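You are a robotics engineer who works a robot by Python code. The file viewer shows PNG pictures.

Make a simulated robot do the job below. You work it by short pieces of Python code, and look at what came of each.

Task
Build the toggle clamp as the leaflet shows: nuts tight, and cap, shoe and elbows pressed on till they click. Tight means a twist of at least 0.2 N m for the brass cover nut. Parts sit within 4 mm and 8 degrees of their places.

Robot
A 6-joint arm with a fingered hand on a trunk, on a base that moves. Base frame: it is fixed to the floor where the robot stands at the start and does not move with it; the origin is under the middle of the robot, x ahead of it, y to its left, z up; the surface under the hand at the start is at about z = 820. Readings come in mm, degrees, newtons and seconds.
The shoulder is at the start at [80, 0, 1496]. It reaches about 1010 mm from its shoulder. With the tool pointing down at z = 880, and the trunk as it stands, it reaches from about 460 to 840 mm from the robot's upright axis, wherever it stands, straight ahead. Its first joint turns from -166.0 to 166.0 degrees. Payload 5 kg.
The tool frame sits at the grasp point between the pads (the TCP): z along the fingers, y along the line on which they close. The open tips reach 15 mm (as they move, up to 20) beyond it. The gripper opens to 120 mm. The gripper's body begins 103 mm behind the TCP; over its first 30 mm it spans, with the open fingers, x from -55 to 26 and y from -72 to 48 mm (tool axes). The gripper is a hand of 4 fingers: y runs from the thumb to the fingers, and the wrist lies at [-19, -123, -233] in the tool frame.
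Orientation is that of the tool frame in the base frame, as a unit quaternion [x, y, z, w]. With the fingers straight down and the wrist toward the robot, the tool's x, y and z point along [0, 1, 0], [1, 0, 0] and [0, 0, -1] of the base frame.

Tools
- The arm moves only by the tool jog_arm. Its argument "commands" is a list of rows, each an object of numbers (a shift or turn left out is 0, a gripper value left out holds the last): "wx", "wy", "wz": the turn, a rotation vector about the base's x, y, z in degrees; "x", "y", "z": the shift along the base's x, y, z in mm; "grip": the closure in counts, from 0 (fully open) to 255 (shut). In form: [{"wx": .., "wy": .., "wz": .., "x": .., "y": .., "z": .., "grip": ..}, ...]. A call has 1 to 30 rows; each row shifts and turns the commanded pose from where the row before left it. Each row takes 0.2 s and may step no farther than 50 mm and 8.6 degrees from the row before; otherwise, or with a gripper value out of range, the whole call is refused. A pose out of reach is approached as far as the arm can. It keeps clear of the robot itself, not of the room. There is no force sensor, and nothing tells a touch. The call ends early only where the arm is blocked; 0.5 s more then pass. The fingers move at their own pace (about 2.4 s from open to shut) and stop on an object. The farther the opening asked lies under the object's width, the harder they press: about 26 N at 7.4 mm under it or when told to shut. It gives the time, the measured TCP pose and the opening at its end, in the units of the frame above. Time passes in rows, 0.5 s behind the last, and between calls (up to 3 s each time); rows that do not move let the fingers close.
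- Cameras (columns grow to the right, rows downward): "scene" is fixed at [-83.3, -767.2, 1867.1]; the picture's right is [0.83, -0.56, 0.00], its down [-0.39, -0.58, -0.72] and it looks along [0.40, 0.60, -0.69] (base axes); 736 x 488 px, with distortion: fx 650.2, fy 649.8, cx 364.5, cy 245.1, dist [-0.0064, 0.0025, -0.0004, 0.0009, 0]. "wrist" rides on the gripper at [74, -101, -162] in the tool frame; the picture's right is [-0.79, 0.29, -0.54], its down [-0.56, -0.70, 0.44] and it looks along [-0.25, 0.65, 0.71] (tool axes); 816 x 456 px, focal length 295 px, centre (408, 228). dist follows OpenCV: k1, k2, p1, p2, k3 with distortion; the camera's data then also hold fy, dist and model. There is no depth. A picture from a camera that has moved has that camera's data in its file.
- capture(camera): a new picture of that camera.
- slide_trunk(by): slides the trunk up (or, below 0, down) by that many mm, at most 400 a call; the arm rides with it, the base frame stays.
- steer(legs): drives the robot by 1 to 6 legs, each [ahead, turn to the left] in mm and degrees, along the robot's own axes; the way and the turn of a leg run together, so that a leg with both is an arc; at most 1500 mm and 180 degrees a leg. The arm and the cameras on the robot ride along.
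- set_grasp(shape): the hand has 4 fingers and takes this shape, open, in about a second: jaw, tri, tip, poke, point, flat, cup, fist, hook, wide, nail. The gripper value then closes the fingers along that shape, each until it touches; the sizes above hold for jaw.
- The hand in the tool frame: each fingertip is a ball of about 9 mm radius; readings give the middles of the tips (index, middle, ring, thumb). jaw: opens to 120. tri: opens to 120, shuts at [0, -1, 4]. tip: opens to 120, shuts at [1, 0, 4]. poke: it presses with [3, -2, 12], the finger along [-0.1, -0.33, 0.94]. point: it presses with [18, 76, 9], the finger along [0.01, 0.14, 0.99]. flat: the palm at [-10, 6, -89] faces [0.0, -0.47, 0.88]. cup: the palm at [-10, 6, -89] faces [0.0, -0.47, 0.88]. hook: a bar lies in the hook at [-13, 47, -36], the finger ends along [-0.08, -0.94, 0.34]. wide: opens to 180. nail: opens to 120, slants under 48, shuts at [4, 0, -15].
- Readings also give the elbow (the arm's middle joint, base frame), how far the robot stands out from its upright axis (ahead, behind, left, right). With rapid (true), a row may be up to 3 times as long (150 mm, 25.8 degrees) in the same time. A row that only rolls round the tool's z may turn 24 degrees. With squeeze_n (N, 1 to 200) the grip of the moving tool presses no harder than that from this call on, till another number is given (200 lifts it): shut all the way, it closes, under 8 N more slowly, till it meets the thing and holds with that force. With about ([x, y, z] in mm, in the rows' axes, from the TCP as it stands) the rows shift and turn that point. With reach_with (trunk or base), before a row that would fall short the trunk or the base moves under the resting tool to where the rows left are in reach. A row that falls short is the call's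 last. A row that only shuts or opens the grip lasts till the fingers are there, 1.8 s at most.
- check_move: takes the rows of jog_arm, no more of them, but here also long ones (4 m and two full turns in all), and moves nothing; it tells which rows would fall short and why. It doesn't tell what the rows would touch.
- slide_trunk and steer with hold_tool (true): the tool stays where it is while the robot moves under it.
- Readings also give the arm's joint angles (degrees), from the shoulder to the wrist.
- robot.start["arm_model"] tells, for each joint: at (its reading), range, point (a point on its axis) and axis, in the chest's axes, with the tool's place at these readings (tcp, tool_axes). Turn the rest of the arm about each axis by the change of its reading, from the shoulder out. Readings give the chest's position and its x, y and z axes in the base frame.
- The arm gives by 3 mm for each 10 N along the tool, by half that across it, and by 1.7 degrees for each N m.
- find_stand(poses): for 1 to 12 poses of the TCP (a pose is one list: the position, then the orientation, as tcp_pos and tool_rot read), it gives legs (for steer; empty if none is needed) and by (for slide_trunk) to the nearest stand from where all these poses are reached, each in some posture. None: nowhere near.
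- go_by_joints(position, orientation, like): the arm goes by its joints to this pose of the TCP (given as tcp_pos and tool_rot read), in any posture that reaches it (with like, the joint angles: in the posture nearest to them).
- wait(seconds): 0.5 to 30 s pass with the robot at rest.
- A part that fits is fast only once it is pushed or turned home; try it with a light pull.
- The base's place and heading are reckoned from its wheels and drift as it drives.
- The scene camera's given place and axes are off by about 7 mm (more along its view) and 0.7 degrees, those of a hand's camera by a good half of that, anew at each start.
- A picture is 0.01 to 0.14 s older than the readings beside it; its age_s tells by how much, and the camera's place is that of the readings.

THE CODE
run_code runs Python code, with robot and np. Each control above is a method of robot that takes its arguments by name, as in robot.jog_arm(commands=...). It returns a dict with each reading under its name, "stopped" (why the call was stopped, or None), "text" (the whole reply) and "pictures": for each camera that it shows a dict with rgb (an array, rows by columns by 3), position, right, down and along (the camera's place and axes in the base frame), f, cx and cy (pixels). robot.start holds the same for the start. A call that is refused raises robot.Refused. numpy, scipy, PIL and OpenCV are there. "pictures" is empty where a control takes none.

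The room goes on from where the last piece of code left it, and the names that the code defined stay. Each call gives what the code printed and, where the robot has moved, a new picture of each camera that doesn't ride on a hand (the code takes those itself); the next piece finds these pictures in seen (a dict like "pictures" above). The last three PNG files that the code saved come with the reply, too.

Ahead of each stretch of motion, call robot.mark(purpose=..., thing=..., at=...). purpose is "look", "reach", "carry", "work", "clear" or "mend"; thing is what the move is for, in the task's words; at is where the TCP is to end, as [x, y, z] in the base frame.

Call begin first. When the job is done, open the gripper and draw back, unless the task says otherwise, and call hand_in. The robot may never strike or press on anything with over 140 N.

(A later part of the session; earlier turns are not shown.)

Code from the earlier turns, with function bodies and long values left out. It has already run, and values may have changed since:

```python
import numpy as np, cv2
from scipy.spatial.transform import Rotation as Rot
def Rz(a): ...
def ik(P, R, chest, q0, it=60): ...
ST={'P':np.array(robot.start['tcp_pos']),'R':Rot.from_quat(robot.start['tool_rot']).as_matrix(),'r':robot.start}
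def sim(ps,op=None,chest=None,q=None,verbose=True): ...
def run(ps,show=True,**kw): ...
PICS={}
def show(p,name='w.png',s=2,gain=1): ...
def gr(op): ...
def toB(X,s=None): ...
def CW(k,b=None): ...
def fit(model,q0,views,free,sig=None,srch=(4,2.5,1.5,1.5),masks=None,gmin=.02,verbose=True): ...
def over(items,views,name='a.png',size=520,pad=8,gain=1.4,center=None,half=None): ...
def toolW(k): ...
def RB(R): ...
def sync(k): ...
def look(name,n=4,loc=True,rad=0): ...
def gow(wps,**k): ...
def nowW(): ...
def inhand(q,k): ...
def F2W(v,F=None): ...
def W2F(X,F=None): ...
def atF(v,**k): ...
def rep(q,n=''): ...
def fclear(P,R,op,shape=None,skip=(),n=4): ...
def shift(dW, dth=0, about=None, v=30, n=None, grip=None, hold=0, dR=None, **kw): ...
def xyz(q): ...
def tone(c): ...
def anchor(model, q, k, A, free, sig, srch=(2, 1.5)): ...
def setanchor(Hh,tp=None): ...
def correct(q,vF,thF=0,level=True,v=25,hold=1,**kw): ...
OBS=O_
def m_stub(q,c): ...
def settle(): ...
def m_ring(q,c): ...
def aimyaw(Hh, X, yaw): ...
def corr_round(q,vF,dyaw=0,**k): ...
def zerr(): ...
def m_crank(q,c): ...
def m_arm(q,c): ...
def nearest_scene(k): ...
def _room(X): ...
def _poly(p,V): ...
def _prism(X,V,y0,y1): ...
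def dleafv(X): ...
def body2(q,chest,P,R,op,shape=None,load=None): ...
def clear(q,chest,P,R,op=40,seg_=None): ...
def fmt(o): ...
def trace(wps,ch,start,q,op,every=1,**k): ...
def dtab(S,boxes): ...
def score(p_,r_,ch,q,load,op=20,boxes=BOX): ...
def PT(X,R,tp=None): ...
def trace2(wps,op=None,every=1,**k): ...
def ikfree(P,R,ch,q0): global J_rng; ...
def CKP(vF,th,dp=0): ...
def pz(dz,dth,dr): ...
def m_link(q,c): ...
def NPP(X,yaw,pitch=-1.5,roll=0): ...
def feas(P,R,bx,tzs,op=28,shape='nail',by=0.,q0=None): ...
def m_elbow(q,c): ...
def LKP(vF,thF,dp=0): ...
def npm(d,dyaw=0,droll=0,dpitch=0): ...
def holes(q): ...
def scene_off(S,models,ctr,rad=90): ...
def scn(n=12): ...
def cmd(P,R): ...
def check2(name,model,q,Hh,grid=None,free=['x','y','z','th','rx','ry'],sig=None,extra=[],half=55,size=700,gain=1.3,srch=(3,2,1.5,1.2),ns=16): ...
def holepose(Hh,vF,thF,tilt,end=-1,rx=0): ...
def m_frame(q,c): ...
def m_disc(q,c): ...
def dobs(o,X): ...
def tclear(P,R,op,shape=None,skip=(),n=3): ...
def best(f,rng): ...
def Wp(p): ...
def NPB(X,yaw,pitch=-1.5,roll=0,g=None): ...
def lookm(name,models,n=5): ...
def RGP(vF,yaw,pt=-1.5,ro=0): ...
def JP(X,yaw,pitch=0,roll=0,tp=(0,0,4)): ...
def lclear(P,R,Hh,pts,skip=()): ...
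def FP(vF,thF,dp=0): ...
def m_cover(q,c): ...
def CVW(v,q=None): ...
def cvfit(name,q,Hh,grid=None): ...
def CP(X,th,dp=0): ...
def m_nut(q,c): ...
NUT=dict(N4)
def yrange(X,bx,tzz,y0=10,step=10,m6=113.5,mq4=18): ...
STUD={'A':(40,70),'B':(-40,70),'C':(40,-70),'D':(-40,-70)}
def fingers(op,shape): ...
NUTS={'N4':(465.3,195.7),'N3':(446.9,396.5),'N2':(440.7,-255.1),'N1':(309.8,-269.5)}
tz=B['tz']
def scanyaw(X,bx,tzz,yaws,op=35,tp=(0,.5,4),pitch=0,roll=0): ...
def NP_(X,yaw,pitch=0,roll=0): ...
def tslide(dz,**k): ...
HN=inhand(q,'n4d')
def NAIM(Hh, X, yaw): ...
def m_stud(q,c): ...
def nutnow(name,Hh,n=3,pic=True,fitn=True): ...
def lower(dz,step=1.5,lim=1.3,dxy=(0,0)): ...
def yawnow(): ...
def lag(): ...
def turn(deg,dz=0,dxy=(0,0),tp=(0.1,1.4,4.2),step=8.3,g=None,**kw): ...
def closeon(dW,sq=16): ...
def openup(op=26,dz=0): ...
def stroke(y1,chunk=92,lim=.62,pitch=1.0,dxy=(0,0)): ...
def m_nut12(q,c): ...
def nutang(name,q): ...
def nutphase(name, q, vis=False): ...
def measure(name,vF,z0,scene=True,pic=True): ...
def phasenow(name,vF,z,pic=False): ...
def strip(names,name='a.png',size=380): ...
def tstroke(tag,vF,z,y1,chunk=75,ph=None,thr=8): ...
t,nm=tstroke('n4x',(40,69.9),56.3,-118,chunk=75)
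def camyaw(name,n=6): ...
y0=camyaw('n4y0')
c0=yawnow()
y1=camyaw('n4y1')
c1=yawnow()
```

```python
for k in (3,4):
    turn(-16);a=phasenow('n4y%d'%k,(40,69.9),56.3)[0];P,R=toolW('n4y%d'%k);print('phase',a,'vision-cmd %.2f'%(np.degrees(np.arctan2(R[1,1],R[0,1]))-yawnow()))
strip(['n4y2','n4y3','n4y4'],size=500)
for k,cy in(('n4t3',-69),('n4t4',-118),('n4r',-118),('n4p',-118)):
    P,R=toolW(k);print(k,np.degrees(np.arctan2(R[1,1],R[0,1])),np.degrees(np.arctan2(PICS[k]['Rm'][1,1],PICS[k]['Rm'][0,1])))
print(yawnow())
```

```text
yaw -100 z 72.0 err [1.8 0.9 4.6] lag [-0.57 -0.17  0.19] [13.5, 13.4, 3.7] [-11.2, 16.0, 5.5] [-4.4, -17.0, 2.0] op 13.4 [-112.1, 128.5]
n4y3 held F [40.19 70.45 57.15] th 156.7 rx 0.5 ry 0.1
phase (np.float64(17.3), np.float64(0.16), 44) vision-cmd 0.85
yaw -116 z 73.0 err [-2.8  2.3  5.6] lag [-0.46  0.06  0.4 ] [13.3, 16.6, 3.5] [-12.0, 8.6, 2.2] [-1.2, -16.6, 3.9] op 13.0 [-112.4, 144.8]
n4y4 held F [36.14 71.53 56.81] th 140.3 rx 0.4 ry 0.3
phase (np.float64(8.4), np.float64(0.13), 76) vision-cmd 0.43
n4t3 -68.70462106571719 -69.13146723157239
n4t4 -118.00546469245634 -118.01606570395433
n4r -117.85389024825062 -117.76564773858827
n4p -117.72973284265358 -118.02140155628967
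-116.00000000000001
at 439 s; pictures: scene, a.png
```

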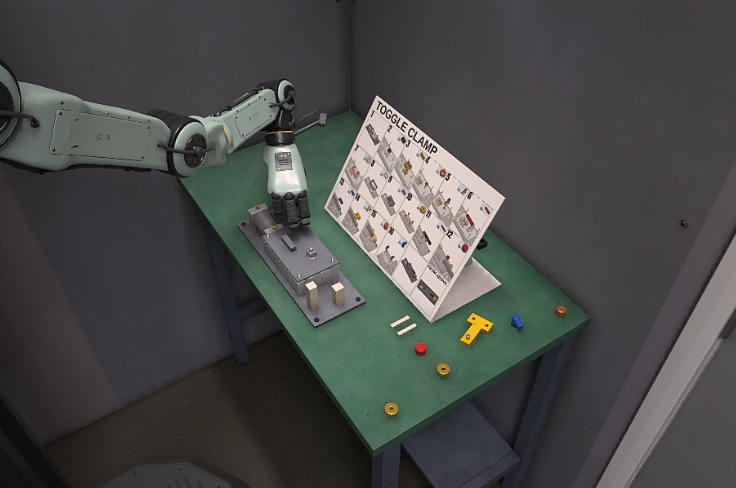

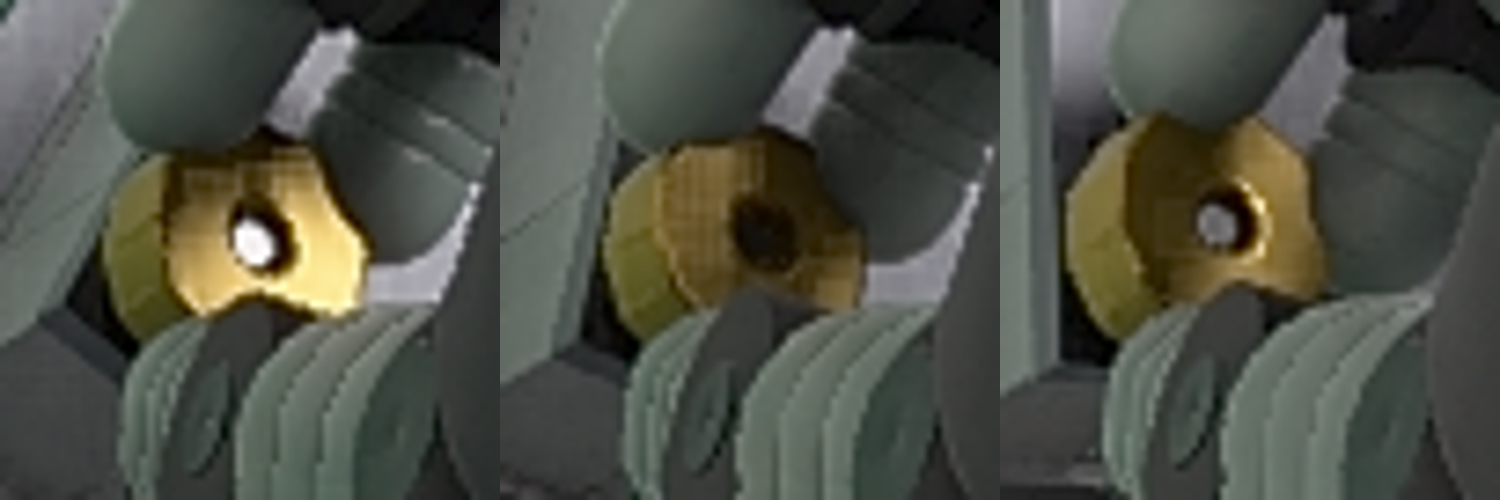

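```python
ya=camyaw('n4z0');pa=toolW('n4z0');la=lag()
openup(27);settle()
yb=camyaw('n4z1');pb=toolW('n4z1')
print('spring back',ya-yb,pa[0]-pb[0],np.degrees(Rot.from_matrix(pa[1]@pb[1].T).as_rotvec()),la,lag())
d,q1=measure('n4z2',(39.82,69.47),56.3,scene=False);print(d)
```

```text
n4z0 held F [36.15 71.54 56.82] th 140.3 rx 0.4 ry 0.3
t 440.7 tcp [394.9 207.8 894.4] err [-0.72  0.34  4.95] [-0.24  0.   -0.07] open 27.5 q [-31.2, 44.2, 0.0, 35.7, -21.4, -112.1, 144.9] chest [-192.6, 2.0, 1487.5]  
n4z1 held F [38.24 69.89 55.94] th 139.9 rx 0.3 ry 0.2
spring back 0.39211499498736657 [-2.07  1.71  0.87] [-0.16  0.    0.39] [-0.46  0.06  0.4 ] [-0.24  0.   -0.07]
n4z2 held F [38.24 69.91 55.94] th 139.9 rx 0.3 ry 0.2
nut z 56.28 phase (np.float64(10.5), np.float64(0.15), 100)
[ 1.57 -0.46  0.34]
at 441 s; pictures: scene, a.png
```

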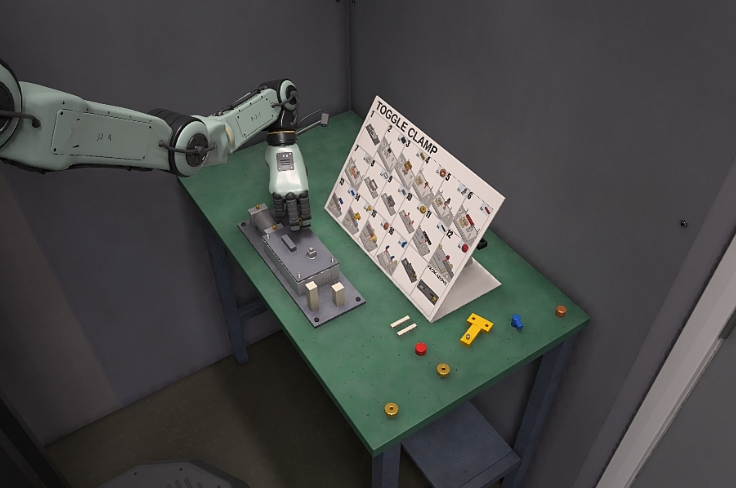

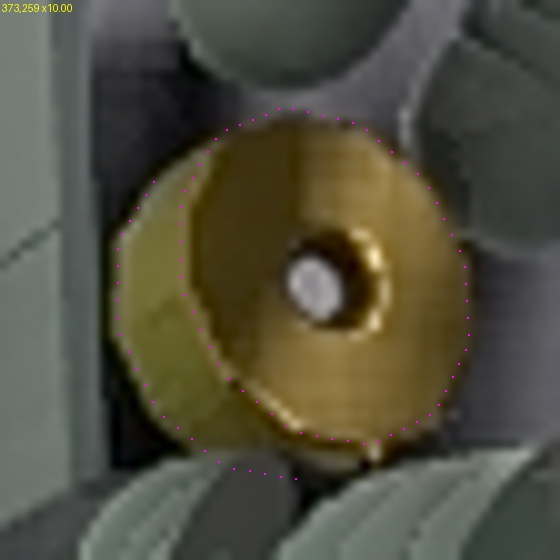

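```python
turn(90,dz=.8,dxy=(1.0,-.4),step=8.5);settle()
d,q1=measure('n4z3',(40,69.9),56.3,scene=False);print(d)
P,R=toolW('n4z3');print('free vision-cmd %.2f'%(np.degrees(np.arctan2(R[1,1],R[0,1]))-yawnow()))
```

```text
yaw -26 z 72.5 err [-0.6  0.7  4.3] lag [-0.38 -0.37 -0.21] [12.6, 21.4, 4.3] [-10.4, 21.8, 5.3] [0.2, -23.9, 3.1] op 27.5 [-81.0, 58.0]
t 443.8 tcp [394.1 207.1 894.2] err [-0.57  0.87  3.95] [-0.12 -0.35 -0.3 ] open 27.5 q [-32.6, 10.6, 0.0, 91.0, -32.8, -80.9, 58.2] chest [-192.5, 1.8, 1487.5]  
n4z3 held F [39.56 68.95 57.57] th -130.4 rx 0.5 ry 0.1
nut z 56.50 phase (np.float64(11.4), np.float64(0.12), 87)
[ 0.45  0.94 -1.07]
free vision-cmd -0.19
at 444 s; pictures: scene, a.png
```

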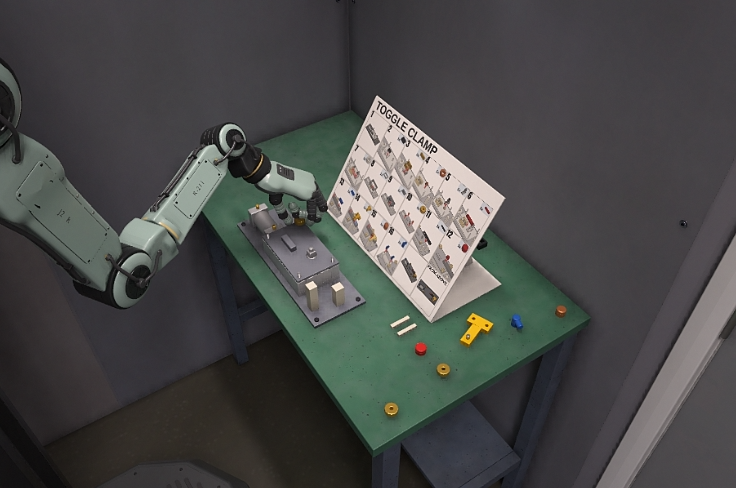

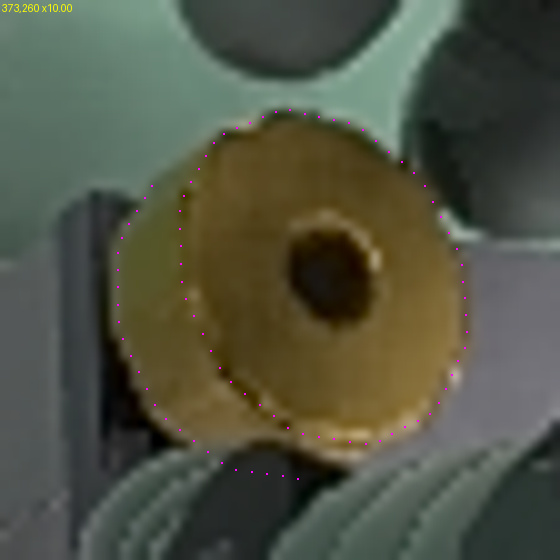

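```python
def nip(tag,vF,n=4,step=12,z=56.4):
    names=[]
    for k in range(n+1):
        if k:turn(-step)
        a=phasenow(tag+str(k),vF,z)[0];P,R=toolW(tag+str(k));names.append(tag+str(k))
        o=R.T@(F2W([vF[0],vF[1],67])-P);print('   phase',a,'vision-cmd %.2f'%(np.degrees(np.arctan2(R[1,1],R[0,1]))-yawnow()),'nut in tool',o.round(1))
        if abs(o[0])>2.5:break
    strip(names)
closeon(d+[0,0,.3],sq=200)
nip('n4A',(40,69.9),n=3)
```

```text
closed op 15.2 [[11.1, 15.0, 3.7], [-11.8, 15.2, 5.6], [-32.5, -7.4, -70.8], [0.8, -17.2, 2.5]] err [ 0.1 -0.4  3.9] lag [-0.12 -0.35 -0.3 ]
n4A0 held F [40.43 70.44 55.95] th -130.4 rx 0.4 ry 0.1
   phase (np.float64(12.4), np.float64(0.13), 59) vision-cmd -0.22 nut in tool [-0.6  1.4  3.9]
yaw -38 z 70.7 err [1.2 1.8 3.3] lag [-0.41 -0.2  -0.36] [12.4, 12.5, 3.3] [-10.4, 17.0, 4.7] [-2.2, -18.4, 3.3] op 12.9 [-87.5, 70.4]
n4A1 held F [40.54 70.56 56.35] th -142.4 rx 0.5 ry 0.0
   phase (np.float64(9.0), np.float64(0.16), 72) vision-cmd -0.21 nut in tool [-0.8  1.5  4.3]
yaw -50 z 70.5 err [1.  1.9 3.1] lag [ 0.02  0.12 -0.07] [11.8, 12.7, 3.8] [-11.2, 16.3, 4.3] [-4.1, -17.2, 3.3] op 11.9 [-94.0, 81.2]
n4A2 held F [40.49 70.49 56.86] th -154.2 rx -0.1 ry -0.0
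   phase (np.float64(8.3), np.float64(0.14), 61) vision-cmd -0.01 nut in tool [-0.7  1.6  4.8]
yaw -62 z 72.2 err [1.7 1.  4.8] lag [-0.29 -0.33  0.32] [11.4, 12.1, 3.1] [-13.0, 16.1, 5.1] [-5.1, -15.5, 1.8] op 12.0 [-99.6, 92.1]
n4A3 held F [41.65 71.23 56.9 ] th -165.7 rx 0.2 ry 0.0
   phase (np.float64(11.2), np.float64(0.18), 61) vision-cmd 0.53 nut in tool [-2.   1.9  4.9]
at 448 s; pictures: scene, a.png
```

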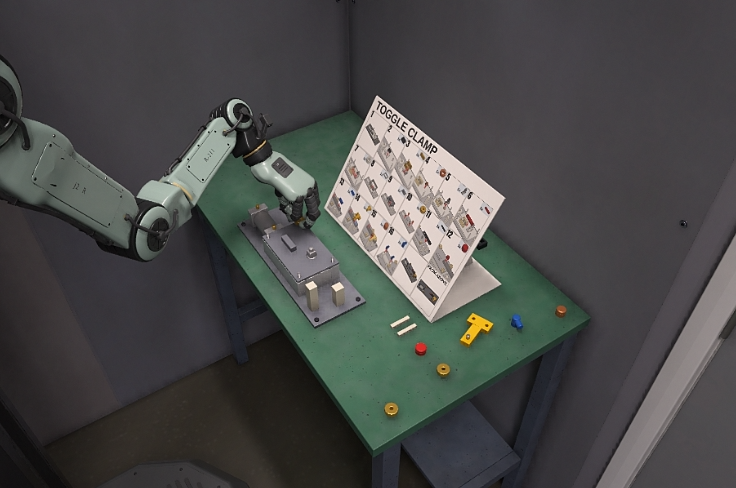

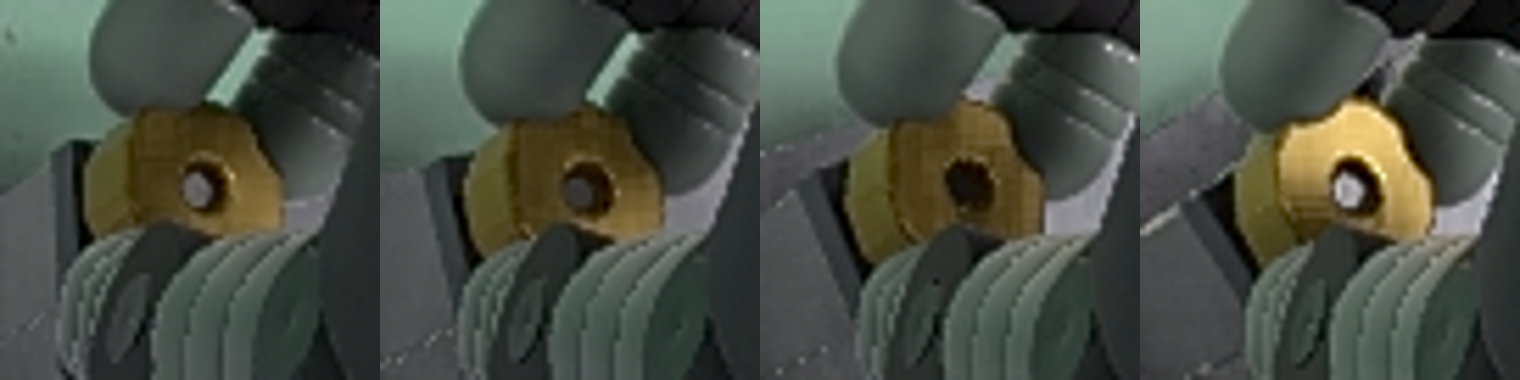

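```python
turn(-8)
ya=camyaw('n4B0');pa=toolW('n4B0');la=lag();print(pa[1].T@(F2W([40,69.9,67])-pa[0]),ya-yawnow())
openup(27)
yb=camyaw('n4B1');pb=toolW('n4B1')
print('spring back',ya-yb,pa[0]-pb[0],np.degrees(Rot.from_matrix(pa[1]@pb[1].T).as_rotvec()),la,lag())
d,q1=measure('n4B2',(39.9,69.7),56.3,scene=False);print(d)
strip(['n4B0','n4B1'],'b.png',500)
```

```text
yaw -70 z 72.3 err [1.9 0.9 4.9] lag [-0.43 -0.18  0.68] [12.0, 12.2, 4.7] [-13.6, 16.6, 5.2] [-6.2, -16.6, 1.8] op 11.8 [-103.1, 98.9]
n4B0 held F [41.62 71.73 56.32] th -173.3 rx 0.4 ry 0.1
[-2.11  2.66  4.34] 0.880398045010466
n4B1 held F [39.15 69.75 56.8 ] th -174.2 rx 0.5 ry -0.1
spring back 0.8983799535171499 [ 2.42  1.91 -0.48] [ 0.09 -0.18  0.9 ] [-0.43 -0.18  0.68] [-0.38  0.17 -0.14]
n4B2 held F [39.16 69.76 56.84] th -174.2 rx 0.5 ry -0.1
nut z 56.20 phase (np.float64(9.0), np.float64(0.11), 93)
[ 0.74 -0.07 -0.64]
at 450 s; pictures: scene, a.png, b.png
```

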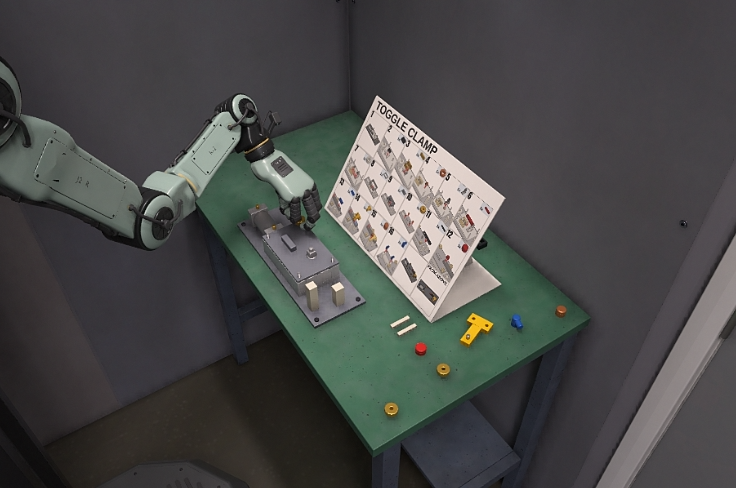

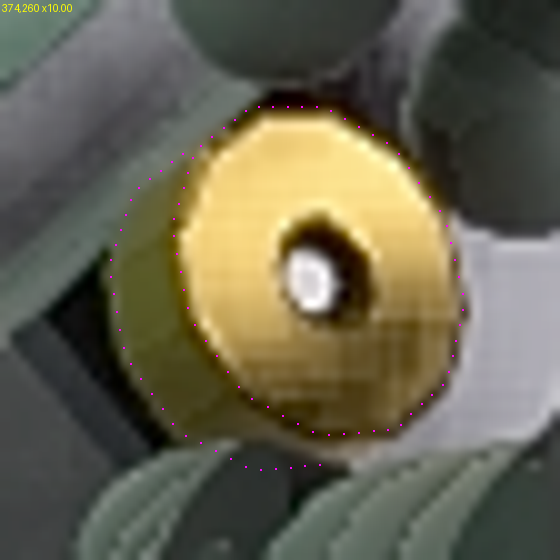

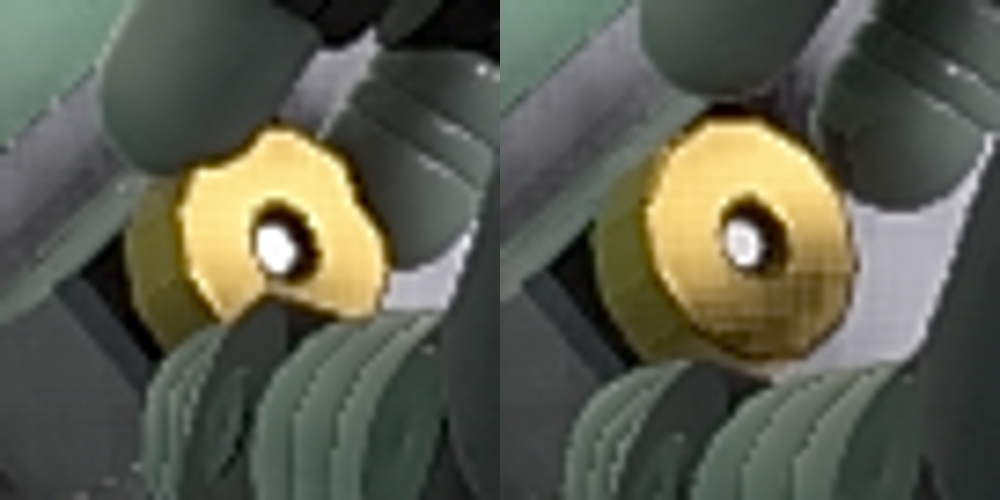

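```python
OBS['nutA']=('c',40,70,12.3,71)
x,y=NUTS['N3']
print([(o[0],o[2],o[3]) for o in scanyaw(np.array([x,y,tz+10]),-192.5,1487,range(120,-61,-15),op=30,pitch=-1.5) if o[1]<2])
def sweep(vF,bx,tzz,z=67.5,pitch=-1.5):
    X=F2W([vF[0],vF[1],z]);ch=np.array([bx,1.1,tzz,0.]);res=[]
    q0=np.array([np.degrees(np.arctan2(X[1],X[0]-bx)),5,0,100,0,-70,0.]);P,R=NP_(X,10,pitch);q0,e=ik(toB(P),RB(R),ch,q0)
    for s in(1,-1):
        q=q0.copy();y=10;m6=0;m2=99
        while abs(y)<230:
            P,R=NP_(X,y+3*s,pitch);q2,e=ik(toB(P),RB(R),ch,q)
            if e>.5 or q2[5]<-113.6 or q2[3]<17 or abs(q2[6])>169 or q2[1]<-14:break
            q=q2;y+=3*s;m6=min(m6,q[5]);m2=min(m2,q[1])
        res.append((y,q[[3,5,6]].round().tolist(),round(m6,1),round(m2)))
    return res
for k in 'BCD':
    for tzz in(1530,1545,1560):print(k,tzz,sweep(STUD[k],-192.5,tzz))
```

```text
[(60, [47, -48, -44], 102), (45, [53, -45, -19], 99), (30, [56, -45, 7], 98), (15, [55, -48, 32], 91), (0, [50, -54, 54], 87), (-15, [40, -60, 73], 86), (-30, [15, -61, 96], 85)]
B 1530 [(175, [42.0, -114.0, -152.0], np.float64(-113.6), -5), (-92, [65.0, -113.0, 125.0], np.float64(-112.9), -5)]
B 1545 [(193, [32.0, -111.0, -168.0], np.float64(-110.5), -5), (-107, [54.0, -113.0, 141.0], np.float64(-113.4), -5)]
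B 1560 [(193, [22.0, -104.0, -169.0], np.float64(-105.3), -5), (-137, [32.0, -109.0, 168.0], np.float64(-110.8), -4)]
C 1530 [(148, [22.0, -102.0, -148.0], np.float64(-103.9), 1), (-152, [20.0, -105.0, 166.0], np.float64(-110.8), 0)]
C 1545 [(139, [22.0, -98.0, -143.0], np.float64(-100.0), 1), (-143, [18.0, -102.0, 160.0], np.float64(-107.4), 0)]
C 1560 [(130, [24.0, -95.0, -137.0], np.float64(-96.0), 1), (-134, [20.0, -100.0, 153.0], np.float64(-103.8), 0)]
D 1530 [(127, [69.0, -113.0, -123.0], np.float64(-113.2), -11), (-98, [81.0, -113.0, 115.0], np.float64(-112.6), -11)]
D 1545 [(136, [62.0, -113.0, -132.0], np.float64(-113.3), -10), (-104, [75.0, -113.0, 122.0], np.float64(-112.7), -11)]
D 1560 [(151, [53.0, -114.0, -146.0], np.float64(-113.6), -10), (-113, [68.0, -113.0, 131.0], np.float64(-113.1), -11)]
at 450 s; pictures: none, as the robot has not moved
```

```python
sync('n4B2')
pw,rw=nowW()
w1=(pw+[0,0,20],rw,gr(31))
w2=NP_([415,270,925],-20,-1.5)+(gr(31),)
w3=NP_([x,y-12,tz+60],52,-1.5)+(gr(31),)
w4=NP_([x,y,tz+10.6+21],60,-1.5)+(gr(31),)
trace2([w1,w2,w3,w4],op=31,every=3,v=[70,150,150,90],w=40)
robot.mark(purpose='reach',thing='brass cover nut (second)',at=toB(NP_([x,y,tz+10.6],60)[0]).round(0).tolist())
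gow([w1,w2,w3,w4],op=31,v=[70,150,150,90],w=40);settle()
c=look('n3a',5)
q=fit(m_nut,dict(NUT,x=x,y=y),[c],['x','y'],srch=(4,3,2,1.5));show(PICS['n3a'],'b.png',1.5,1.2)
over([(m_nut,q)],[c],half=40,size=600)
P,R=toolW('n3a');print(P,R.T@(xyz(q)+[0,0,10.6]-P))
```

```text
sync [-1.23  0.9   4.42] [-0.49  0.04 -0.02]
0 [396. 207. 898.] [ -36.   25.    0.   70.  -38. -104.   99.] e0 leaf 94(fing) wall 239(wrist) 
3 [401. 223. 918.] [ -37.   23.    0.   77.  -39. -101.   87.] e0 leaf 97(fing) wall 229(cam) 
6 [409. 252. 925.] [-38.  19.   0.  84. -36. -90.  68.] e0 leaf 90(fing) wall 210(cam) 
9 [418. 283. 924.] [-36.  17.   0.  87. -28. -78.  48.] e0 leaf 82(fing) wall 210(cam) 
12 [428. 320. 910.] [-34.  17.   0.  84. -15. -66.  24.] e0 leaf 77(fing) wall 220(cam) 
15 [438. 356. 897.] [-31.  21.   0.  76.   3. -59.  -4.] e0 leaf 85(fing) wall 205(fing) 
18 [446. 388. 875.] [-29.  29.   0.  60.  20. -55. -32.] e0 leaf 105(fing) wall 163(fing) 
20 [447. 396. 858.] [-28.  31.   0.  53.  24. -53. -41.] e0 leaf 108(fing) wall 153(fing) 
sim rows 21 ikerr 0.0 {'leaf': (75, 'fing', 11), 'wall': (153, 'fing', 20), 'table': (109, 'hand', 20), 'q2': (42, 'col', 11)} q [-28.35  31.45   0.    52.73  24.26 -52.67 -41.05]
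t 454.6 tcp [446.  397.8 857.4] err [ 0.95 -0.05 -0.32] [-0.03  0.18 -0.32] open 31.4 q [-28.2, 31.5, 0.0, 52.9, 24.1, -52.9, -40.6] chest [-192.7, 0.6, 1487.3]  
t 455.1 tcp [446.  397.9 857.4] err [ 0.95  0.05 -0.32] [-0.11  0.32 -0.32] open 31.4 q [-28.2, 31.5, 0.0, 52.9, 24.1, -53.0, -40.6] chest [-192.5, 0.7, 1487.3]  
obs {'n3a': 66} rms 0.62
  n3a [ 0.33  0.18  0.65 -0.   -0.03 -0.1 ]
 seg 9 [ 1.22 -2.06 -0.04 -0.07]
x=444.37(0.08) y=395.10(0.08) n [46] rms 0.90
[447.51 394.71 857.57] [ 2.84 -1.8  24.91]
at 455 s; pictures: scene, b.png, a.png
```

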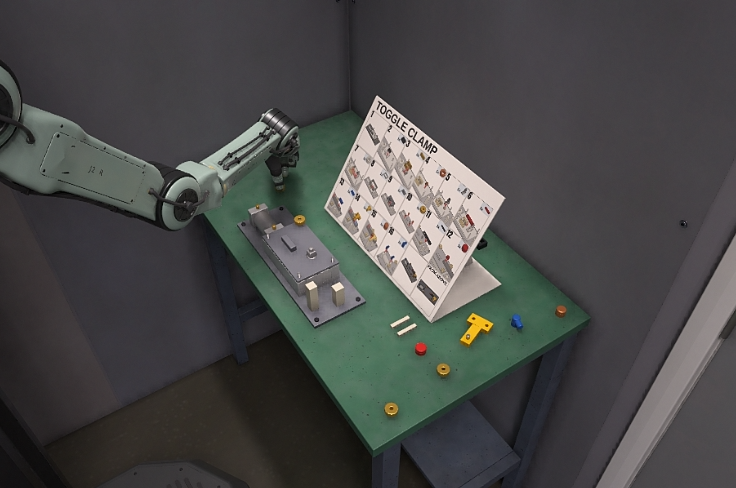

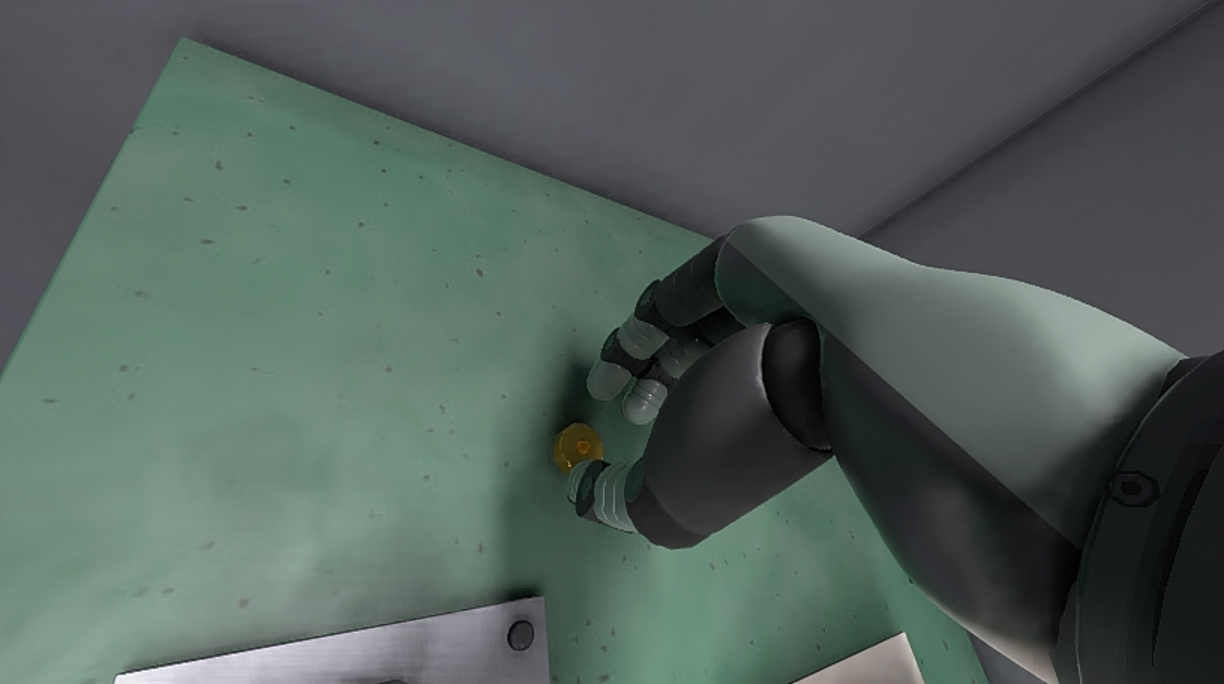

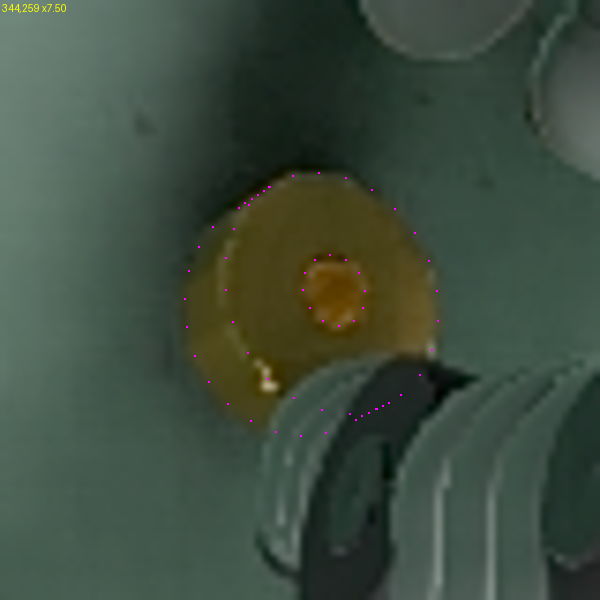

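```python
NT=(0.1,1.2,4.1)
def picknut(tag,q,yaw,pic):
    sync(pic);X=xyz(q)+[0,0,10.8]
    gow([NP_(X+[0,0,12],yaw,-1.5),NP_(X,yaw,-1.5)],v=45,op=31,minc=6)
    c=look(tag+'b',4);P,R=toolW(tag+'b');q=fit(m_nut,q,[c],['x','y'],srch=(2,1.5));o=R.T@(xyz(q)+[0,0,10.8]-P);print('nut in tool',o)
    if np.abs(o-NT).max()>2.2:over([(m_nut,q)],[c],half=50,size=700);return q,None
    d=R@(o-NT)*(np.abs(o-NT).max()>.8);closeon(d,sq=16);settle()
    c=look(tag+'c',5);q2=fit(m_nut,q,[c],['x','y'],sig=dict(x=.8,y=.8),srch=(2,1.5));over([(m_nut,q2)],[c],half=45,size=600)
    H=inhand(q2,tag+'c');print('in hand',H[0]);sync(tag+'c');return q2,H
N3,H3=picknut('n3',q,60,'n3a')
```

```text
sync [ 0.89 -1.03 -0.11] [-0.1   0.26 -0.24]
sim rows 5 ikerr 0.0 {'leaf': (102, 'fing', 4), 'wall': (154, 'fing', 0), 'table': (89, 'hand', 4), 'q2': (56, 'col', 1)} q [-28.32  31.92   0.    48.31  25.63 -49.12 -43.24]
t 456.5 tcp [442.3 395.1 838.2] err [ 0.08 -0.93  1.25] [-0.11  0.31  0.28] open 31.4 q [-28.2, 31.9, 0.0, 48.6, 25.7, -49.7, -43.2] chest [-192.4, 0.7, 1487.3]  
obs {'n3b': 98} rms 0.61
  n3b [-0.42  0.57 -0.52  0.    0.   -0.12]
 seg 9 [ 1.23 -2.06 -0.04 -0.07]
x=444.02(0.07) y=394.94(0.07) n [44] rms 0.81
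nut in tool [0.54 1.09 4.71]
closed op 15.0 [[12.2, 14.4, 4.6], [-12.7, 14.1, 5.2], [-32.2, -6.0, -76.3], [0.8, -17.6, 2.2]] err [ 0.1 -0.7  1.1] lag [-0.11  0.31  0.28]
t 459.2 tcp [442.3 395.3 837.9] err [ 0.08 -0.73  0.95] [-0.11  0.31  0.28] open 16.2 q [-28.2, 32.0, 0.0, 48.5, 25.7, -49.7, -43.2] chest [-192.3, 0.8, 1487.3]  
obs {'n3c': 105} rms 0.61
  n3c [-0.45  0.53 -0.51 -0.01 -0.   -0.12]
 seg 9 [ 1.23 -2.06 -0.04 -0.06]
x=444.11(0.09) y=395.02(0.10) n [27] rms 0.76
in hand [ 0.41  0.81 15.24]
sync [ 0.16 -0.12  0.34] [-0.12  0.32  0.22]
at 459 s; pictures: scene, a.png
```

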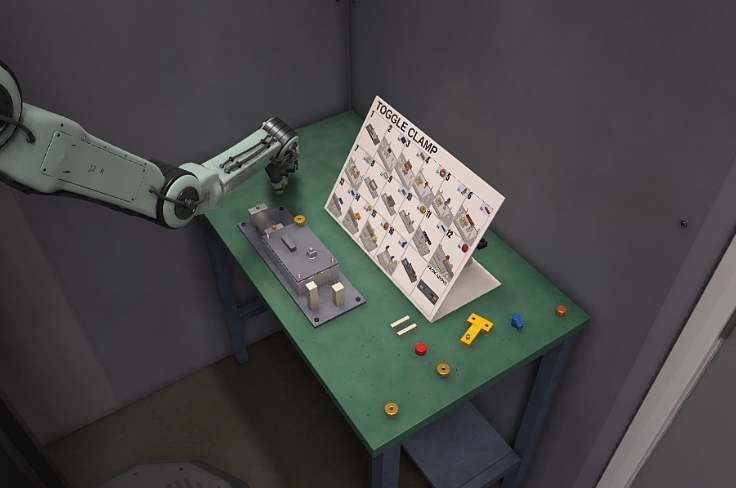

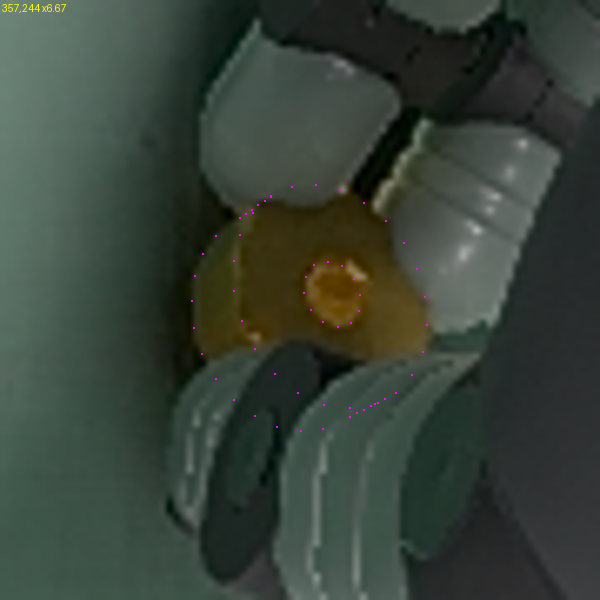

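```python
HN=H3;XB=F2W([-40,70.1,0])
robot.mark(purpose='carry',thing='brass cover nut (second)',at=toB(NAIM(HN,XB+[0,0,60],186)[0]).round(0).tolist())
tslide(72)
wp=[NAIM(HN,[395,320,tz+88],100),NAIM(HN,XB+[25,35,88],155),NAIM(HN,XB+[3,4,82],180),NAIM(HN,XB+[0,0,75.5],186)]
trace2(wp,op=15,every=3,v=150,w=40)
gow(wp,op=15,v=150,w=40);settle()
qn=nutnow('n3d',HN,n=5);c=CW('n3d')
q2=fit(m_nut,qn,[c],['x','y'],sig=dict(x=.8,y=.8),srch=(2,1.5));rep(q2);show(PICS['n3d'],'b.png',1.5,1.2)
```

```text
t 460.7 tcp [441.7 396.8 907.9] err [-0.68  0.89  1.31] [0.15 0.07 0.06] open 16.1 q [-28.3, 31.9, 0.0, 48.9, 25.5, -50.0, -43.0] chest [-192.2, 1.6, 1556.6]  
0 [441. 389. 908.] [-28.  32.   0.  49.  27. -51. -47.] e0 leaf 120(fing) wall 163(fing) 
3 [414. 348. 918.] [-22.  31.   0.  52.  36. -68. -72.] e0 leaf 120(fing) wall 202(fing) 
6 [388. 308. 925.] [-19.  34.   0.  48.  39. -83. -94.] e0 leaf 129(fing) wall 241(fing) 
9 [367. 276. 925.] [ -18.   38.    0.   40.   35.  -94. -114.] e0 leaf 141(fing) wall 269(hand) 
12 [345. 243. 925.] [ -19.   40.    0.   36.   27. -104. -134.] e0 leaf 145(wrist) wall 275(wrist) 
15 [324. 215. 920.] [ -22.   39.    0.   38.   16. -112. -154.] e0 leaf 156(wrist) wall 289(wrist) 
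17 [318. 207. 913.] [ -23.   39.    0.   37.   11. -113. -162.] e0 leaf 160(cam) wall 298(wrist) 
sim rows 18 ikerr 0.0 {'leaf': (118, 'fing', 2), 'wall': (163, 'fing', 0), 'table': (159, 'hand', 0), 'q2': (56, 'col', 1)} q [ -23.45   38.56    0.     37.49   11.39 -112.62 -161.58]
t 464.7 tcp [316.6 209.6 916.5] err [-0.54  0.62  3.64] [ 0.42  0.42 -0.48] open 16.1 q [-23.3, 38.4, 0.0, 38.3, 12.1, -113.4, -161.3] chest [-192.5, 1.4, 1556.5]  
t 465.2 tcp [316.8 210.1 916. ] err [-0.34  1.12  3.14] [ 0.42  0.42 -0.56] open 16.1 q [-23.3, 38.6, 0.0, 37.9, 12.1, -113.2, -161.3] chest [-192.5, 1.5, 1556.5]  
n3d held F [-39.43  72.06  78.83] th 126.1 rx -0.1 ry -0.4
x=318.13(0.10) y=208.57(0.08) n [30] rms 0.86
 F [-39.3   72.25  78.83] th 126.1 rx -0.1 ry -0.4
at 465 s; pictures: scene, a.png, b.png
```

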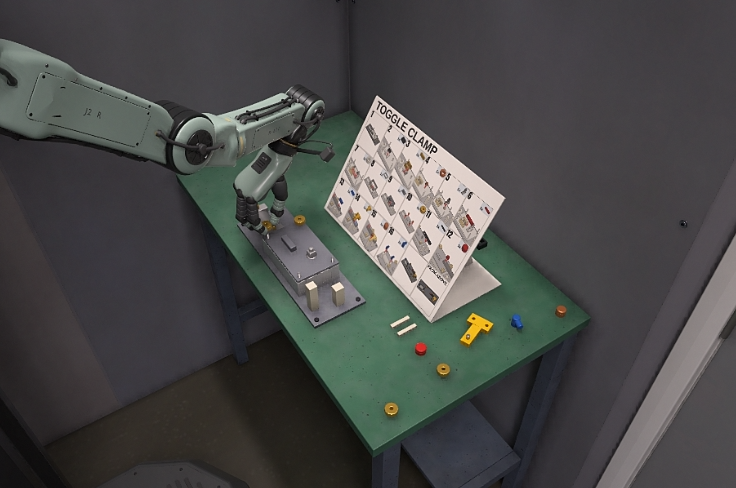

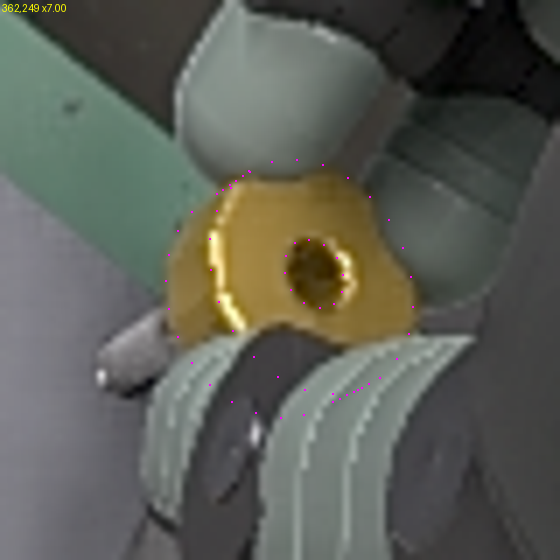

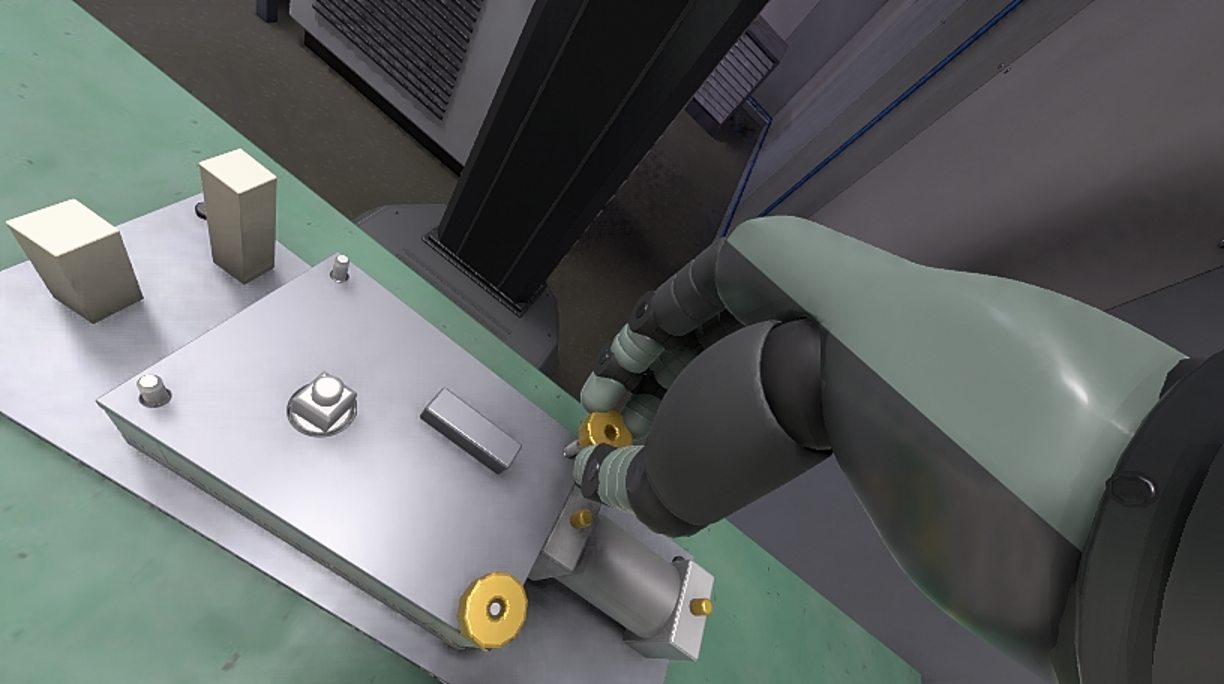

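```python
shift(F2W([-40,70.1,71.3])-xyz(qn),v=25);settle()
qn=nutnow('n3e',HN,n=5)
```

```text
t 465.9 tcp [315.7 207.6 908.4] err [-0.84  0.57  3.07] [0.43 0.42 0.09] open 16.1 q [-23.2, 38.9, 0.0, 35.9, 11.6, -111.6, -162.2] chest [-192.5, 1.4, 1556.5]  
t 466.4 tcp [315.8 207.7 908.6] err [-0.74  0.67  3.27] [0.43 0.42 0.09] open 16.1 q [-23.2, 38.9, 0.0, 35.9, 11.6, -111.6, -162.2] chest [-192.5, 1.4, 1556.5]  
n3e held F [-40.55  70.19  70.86] th 126.6 rx -0.1 ry -0.4
at 466 s; pictures: scene, a.png
```

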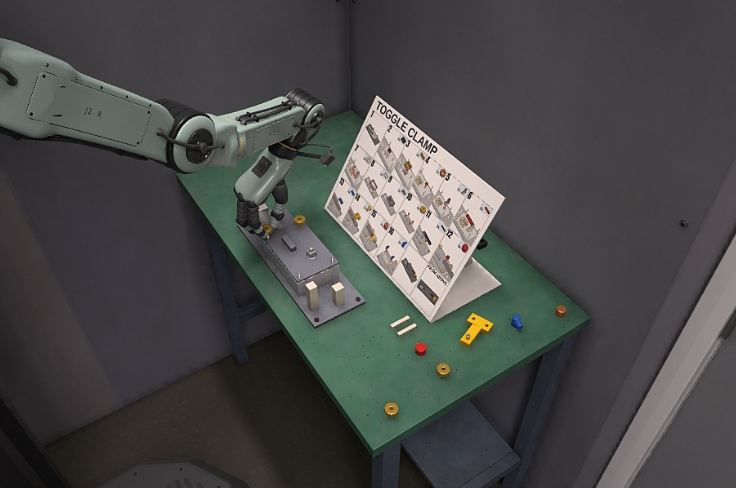

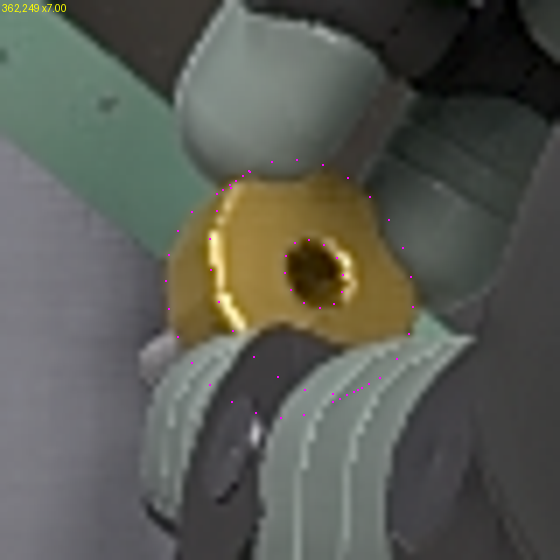

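```python
def seat(qn,vF,zt=59.0):
    d=F2W([vF[0],vF[1],0])-xyz(qn);z=W2F(xyz(qn))[2];z0=zerr()
    shift([d[0],d[1],-(z-66.5)],n=2,show=False);e=zerr()-z0;print('e %.1f'%e)
    if e>1.5:return False
    shift([0,0,-(66.5-zt)],n=3,show=False);print('e %.1f'%(zerr()-z0),ST['r']['fingertips']);return True
print(seat(qn,(-40,70.1)))
qn=nutnow('n3f',HN,n=5);c=CW('n3f');rep(fit(m_nut,dict(NUT,**atF([-40,70.1,60.3])),[c],['z'],srch=(3,2,1.5)))
```

```text
e -0.7
e 1.7 [[11.0, 15.9, 5.2], [-11.6, 15.4, 4.2], [-33.0, -4.1, -77.6], [-0.1, -17.8, 3.2]]
True
n3f held F [-39.8   69.63  60.8 ] th 126.5 rx -0.1 ry -0.4
z=882.62(0.12) n [30] rms 1.05
 F [-40.    70.1   60.52] th 0.0 rx 0.0 ry 0.0
at 468 s; pictures: scene, a.png
```

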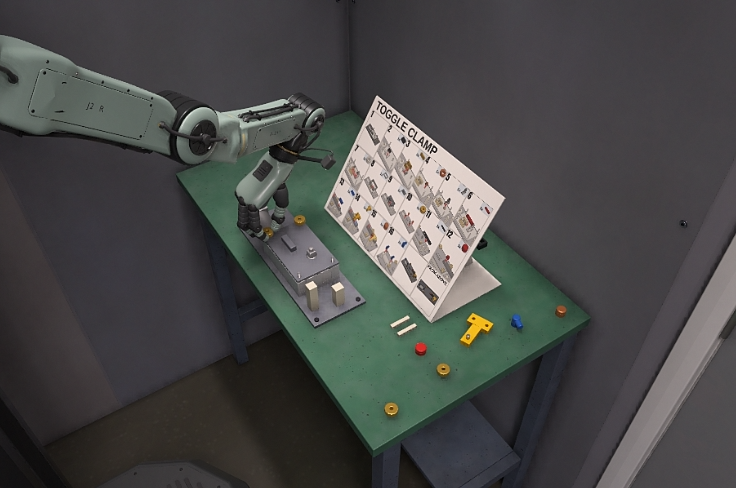

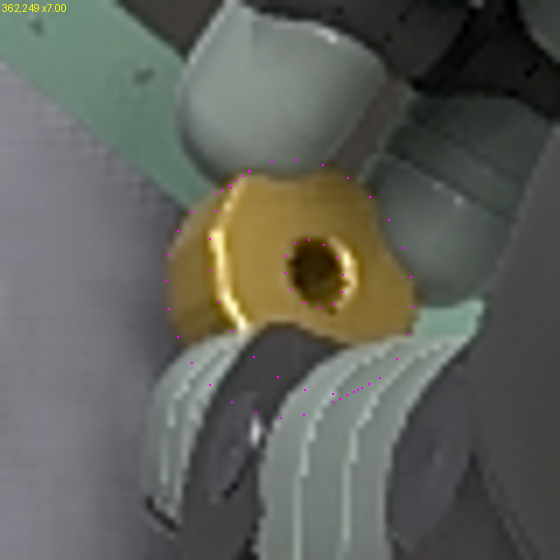

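```python
def roomscan(vF,zn,op,y0,y1,skip):
    L=[]
    for y in np.arange(y0,y1,-6.):
        P,R=NP_(F2W([vF[0],vF[1],zn+10.8]),y,-1.5);f=fclear(P,R,op,skip=skip,n=1)[0];L.append((f[0],y,f[1],f[2]))
    return sorted(L)[:3]
sk=('stud-1+1','cover')
for zn,op in((60,15),(57,15),(57,26),(63,26),(66,26)):print(zn,op,roomscan((-40,70),zn,op,186,-135,sk))
print(sweep((-40,70),-192.5,1556.5,z=71))
print(sweep((-40,70),-192.5,1556.5,z=76))
```

```text
60 15 [(2.8, np.float64(-18.0), 'mid', 'handle'), (2.9, np.float64(-24.0), 'mid', 'handle'), (3.1, np.float64(-84.0), 'idx2', 'handle')]
57 15 [(1.4, np.float64(-24.0), 'mid', 'handle'), (1.6, np.float64(-18.0), 'mid', 'handle'), (1.7, np.float64(-78.0), 'idx2', 'handle')]
57 26 [(-2.6, np.float64(-24.0), 'mid', 'handle'), (-2.6, np.float64(126.0), 'thb2', 'handle'), (-2.6, np.float64(132.0), 'thb2', 'handle')]
63 26 [(0.5, np.float64(-24.0), 'mid', 'handle'), (0.8, np.float64(-84.0), 'idx2', 'handle'), (0.8, np.float64(-78.0), 'idx2', 'handle')]
66 26 [(2.4, np.float64(-24.0), 'mid', 'handle'), (2.7, np.float64(-84.0), 'idx2', 'handle'), (2.7, np.float64(-78.0), 'idx2', 'handle')]
[(193, [27.0, -107.0, -168.0], np.float64(-107.5), -5), (-137, [35.0, -111.0, 168.0], np.float64(-112.4), -5)]
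[(193, [30.0, -109.0, -168.0], np.float64(-109.4), -5), (-137, [37.0, -113.0, 168.0], np.float64(-113.5), -5)]
at 468 s; pictures: none, as the robot has not moved
```

```python
def windback(deg,lift=8,dz=0,dxy=(0,0),tp=(0.1,1.2,4.2),step=8.5):
    P,R=ST['P'],ST['R'];A=P+R@np.array(tp);n=int(np.ceil(abs(deg)/step));ps=[]
    for i in range(1,n+1):
        t=i/n;r=Rz(deg*t);h=lift*min(1,i/2.,(n-i)/2.5)+dz*t
        ps.append((A+r@(P-A)+np.array([dxy[0]*t,dxy[1]*t,h]),r@R,None))
    b,e,qq=sim(ps,25,verbose=False)
    if e>2 or b['leaf'][0]<10:raise RuntimeError('unsafe %s %s'%(b,e))
    run(ps,show=False);print('wound back to %.0f'%yawnow(),'err',(ST['Pm']-ST['P']).round(1),ST['r']['joint angles'])
robot.mark(purpose='work',thing='brass cover nut (second)',at=ST['P'].round(0).tolist())
turn(-158,dz=0);turn(-158,dz=-.2)
qn=nutnow('n3g',HN,n=4)
```

```text
yaw 28 z 75.1 err [0.9 1.2 3.7] lag [ 0.25 -0.43 -0.23] [11.0, 15.9, 5.2] [-11.6, 15.4, 4.2] [-0.1, -17.8, 3.2] op 15.3 [-54.6, -7.9]
yaw -130 z 74.9 err [ 0.1 -0.1  3.7] lag [-0.09  0.17 -0.2 ] [12.2, 14.0, 5.7] [-11.5, 13.6, 5.1] [0.7, -18.2, 3.0] op 14.3 [-112.4, 162.3]
n3g held F [-40.    70.44  60.2 ] th 170.6 rx 0.1 ry -0.2
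at 477 s; pictures: scene, a.png
```

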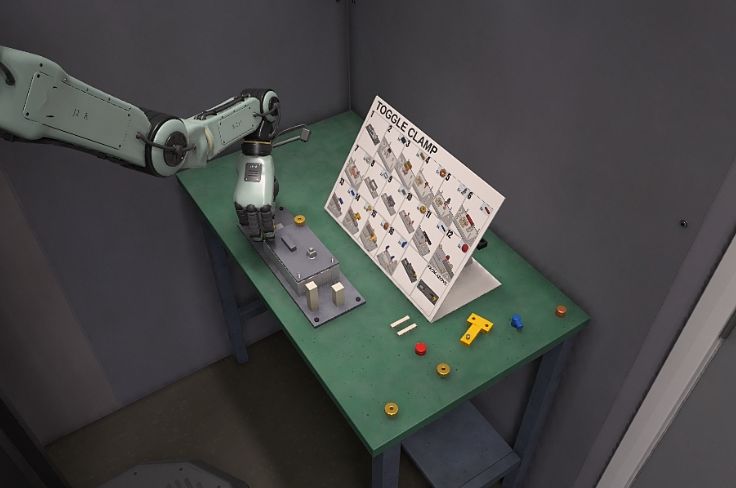

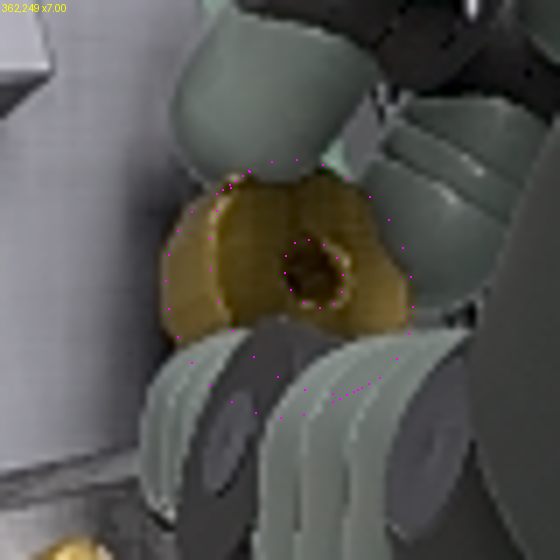

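```python
openup(24);windback(318,lift=7,dz=0)
d,q1=measure('n3h',(-40,70.1),59.6,scene=False);print(d,ST['r']['opening'])
```

```text
wound back to -172 err [-0.7  2.1  3. ] [-23.6, 41.2, 0.0, 29.3, 10.3, -107.7, -164.8]
n3h held F [-39.05  70.76  59.37] th 128.7 rx -0.4 ry -0.5
nut z 59.99 phase (np.float64(28.6), np.float64(0.1), 92)
[-0.96 -0.65  0.62] 24.5
at 487 s; pictures: scene, a.png
```

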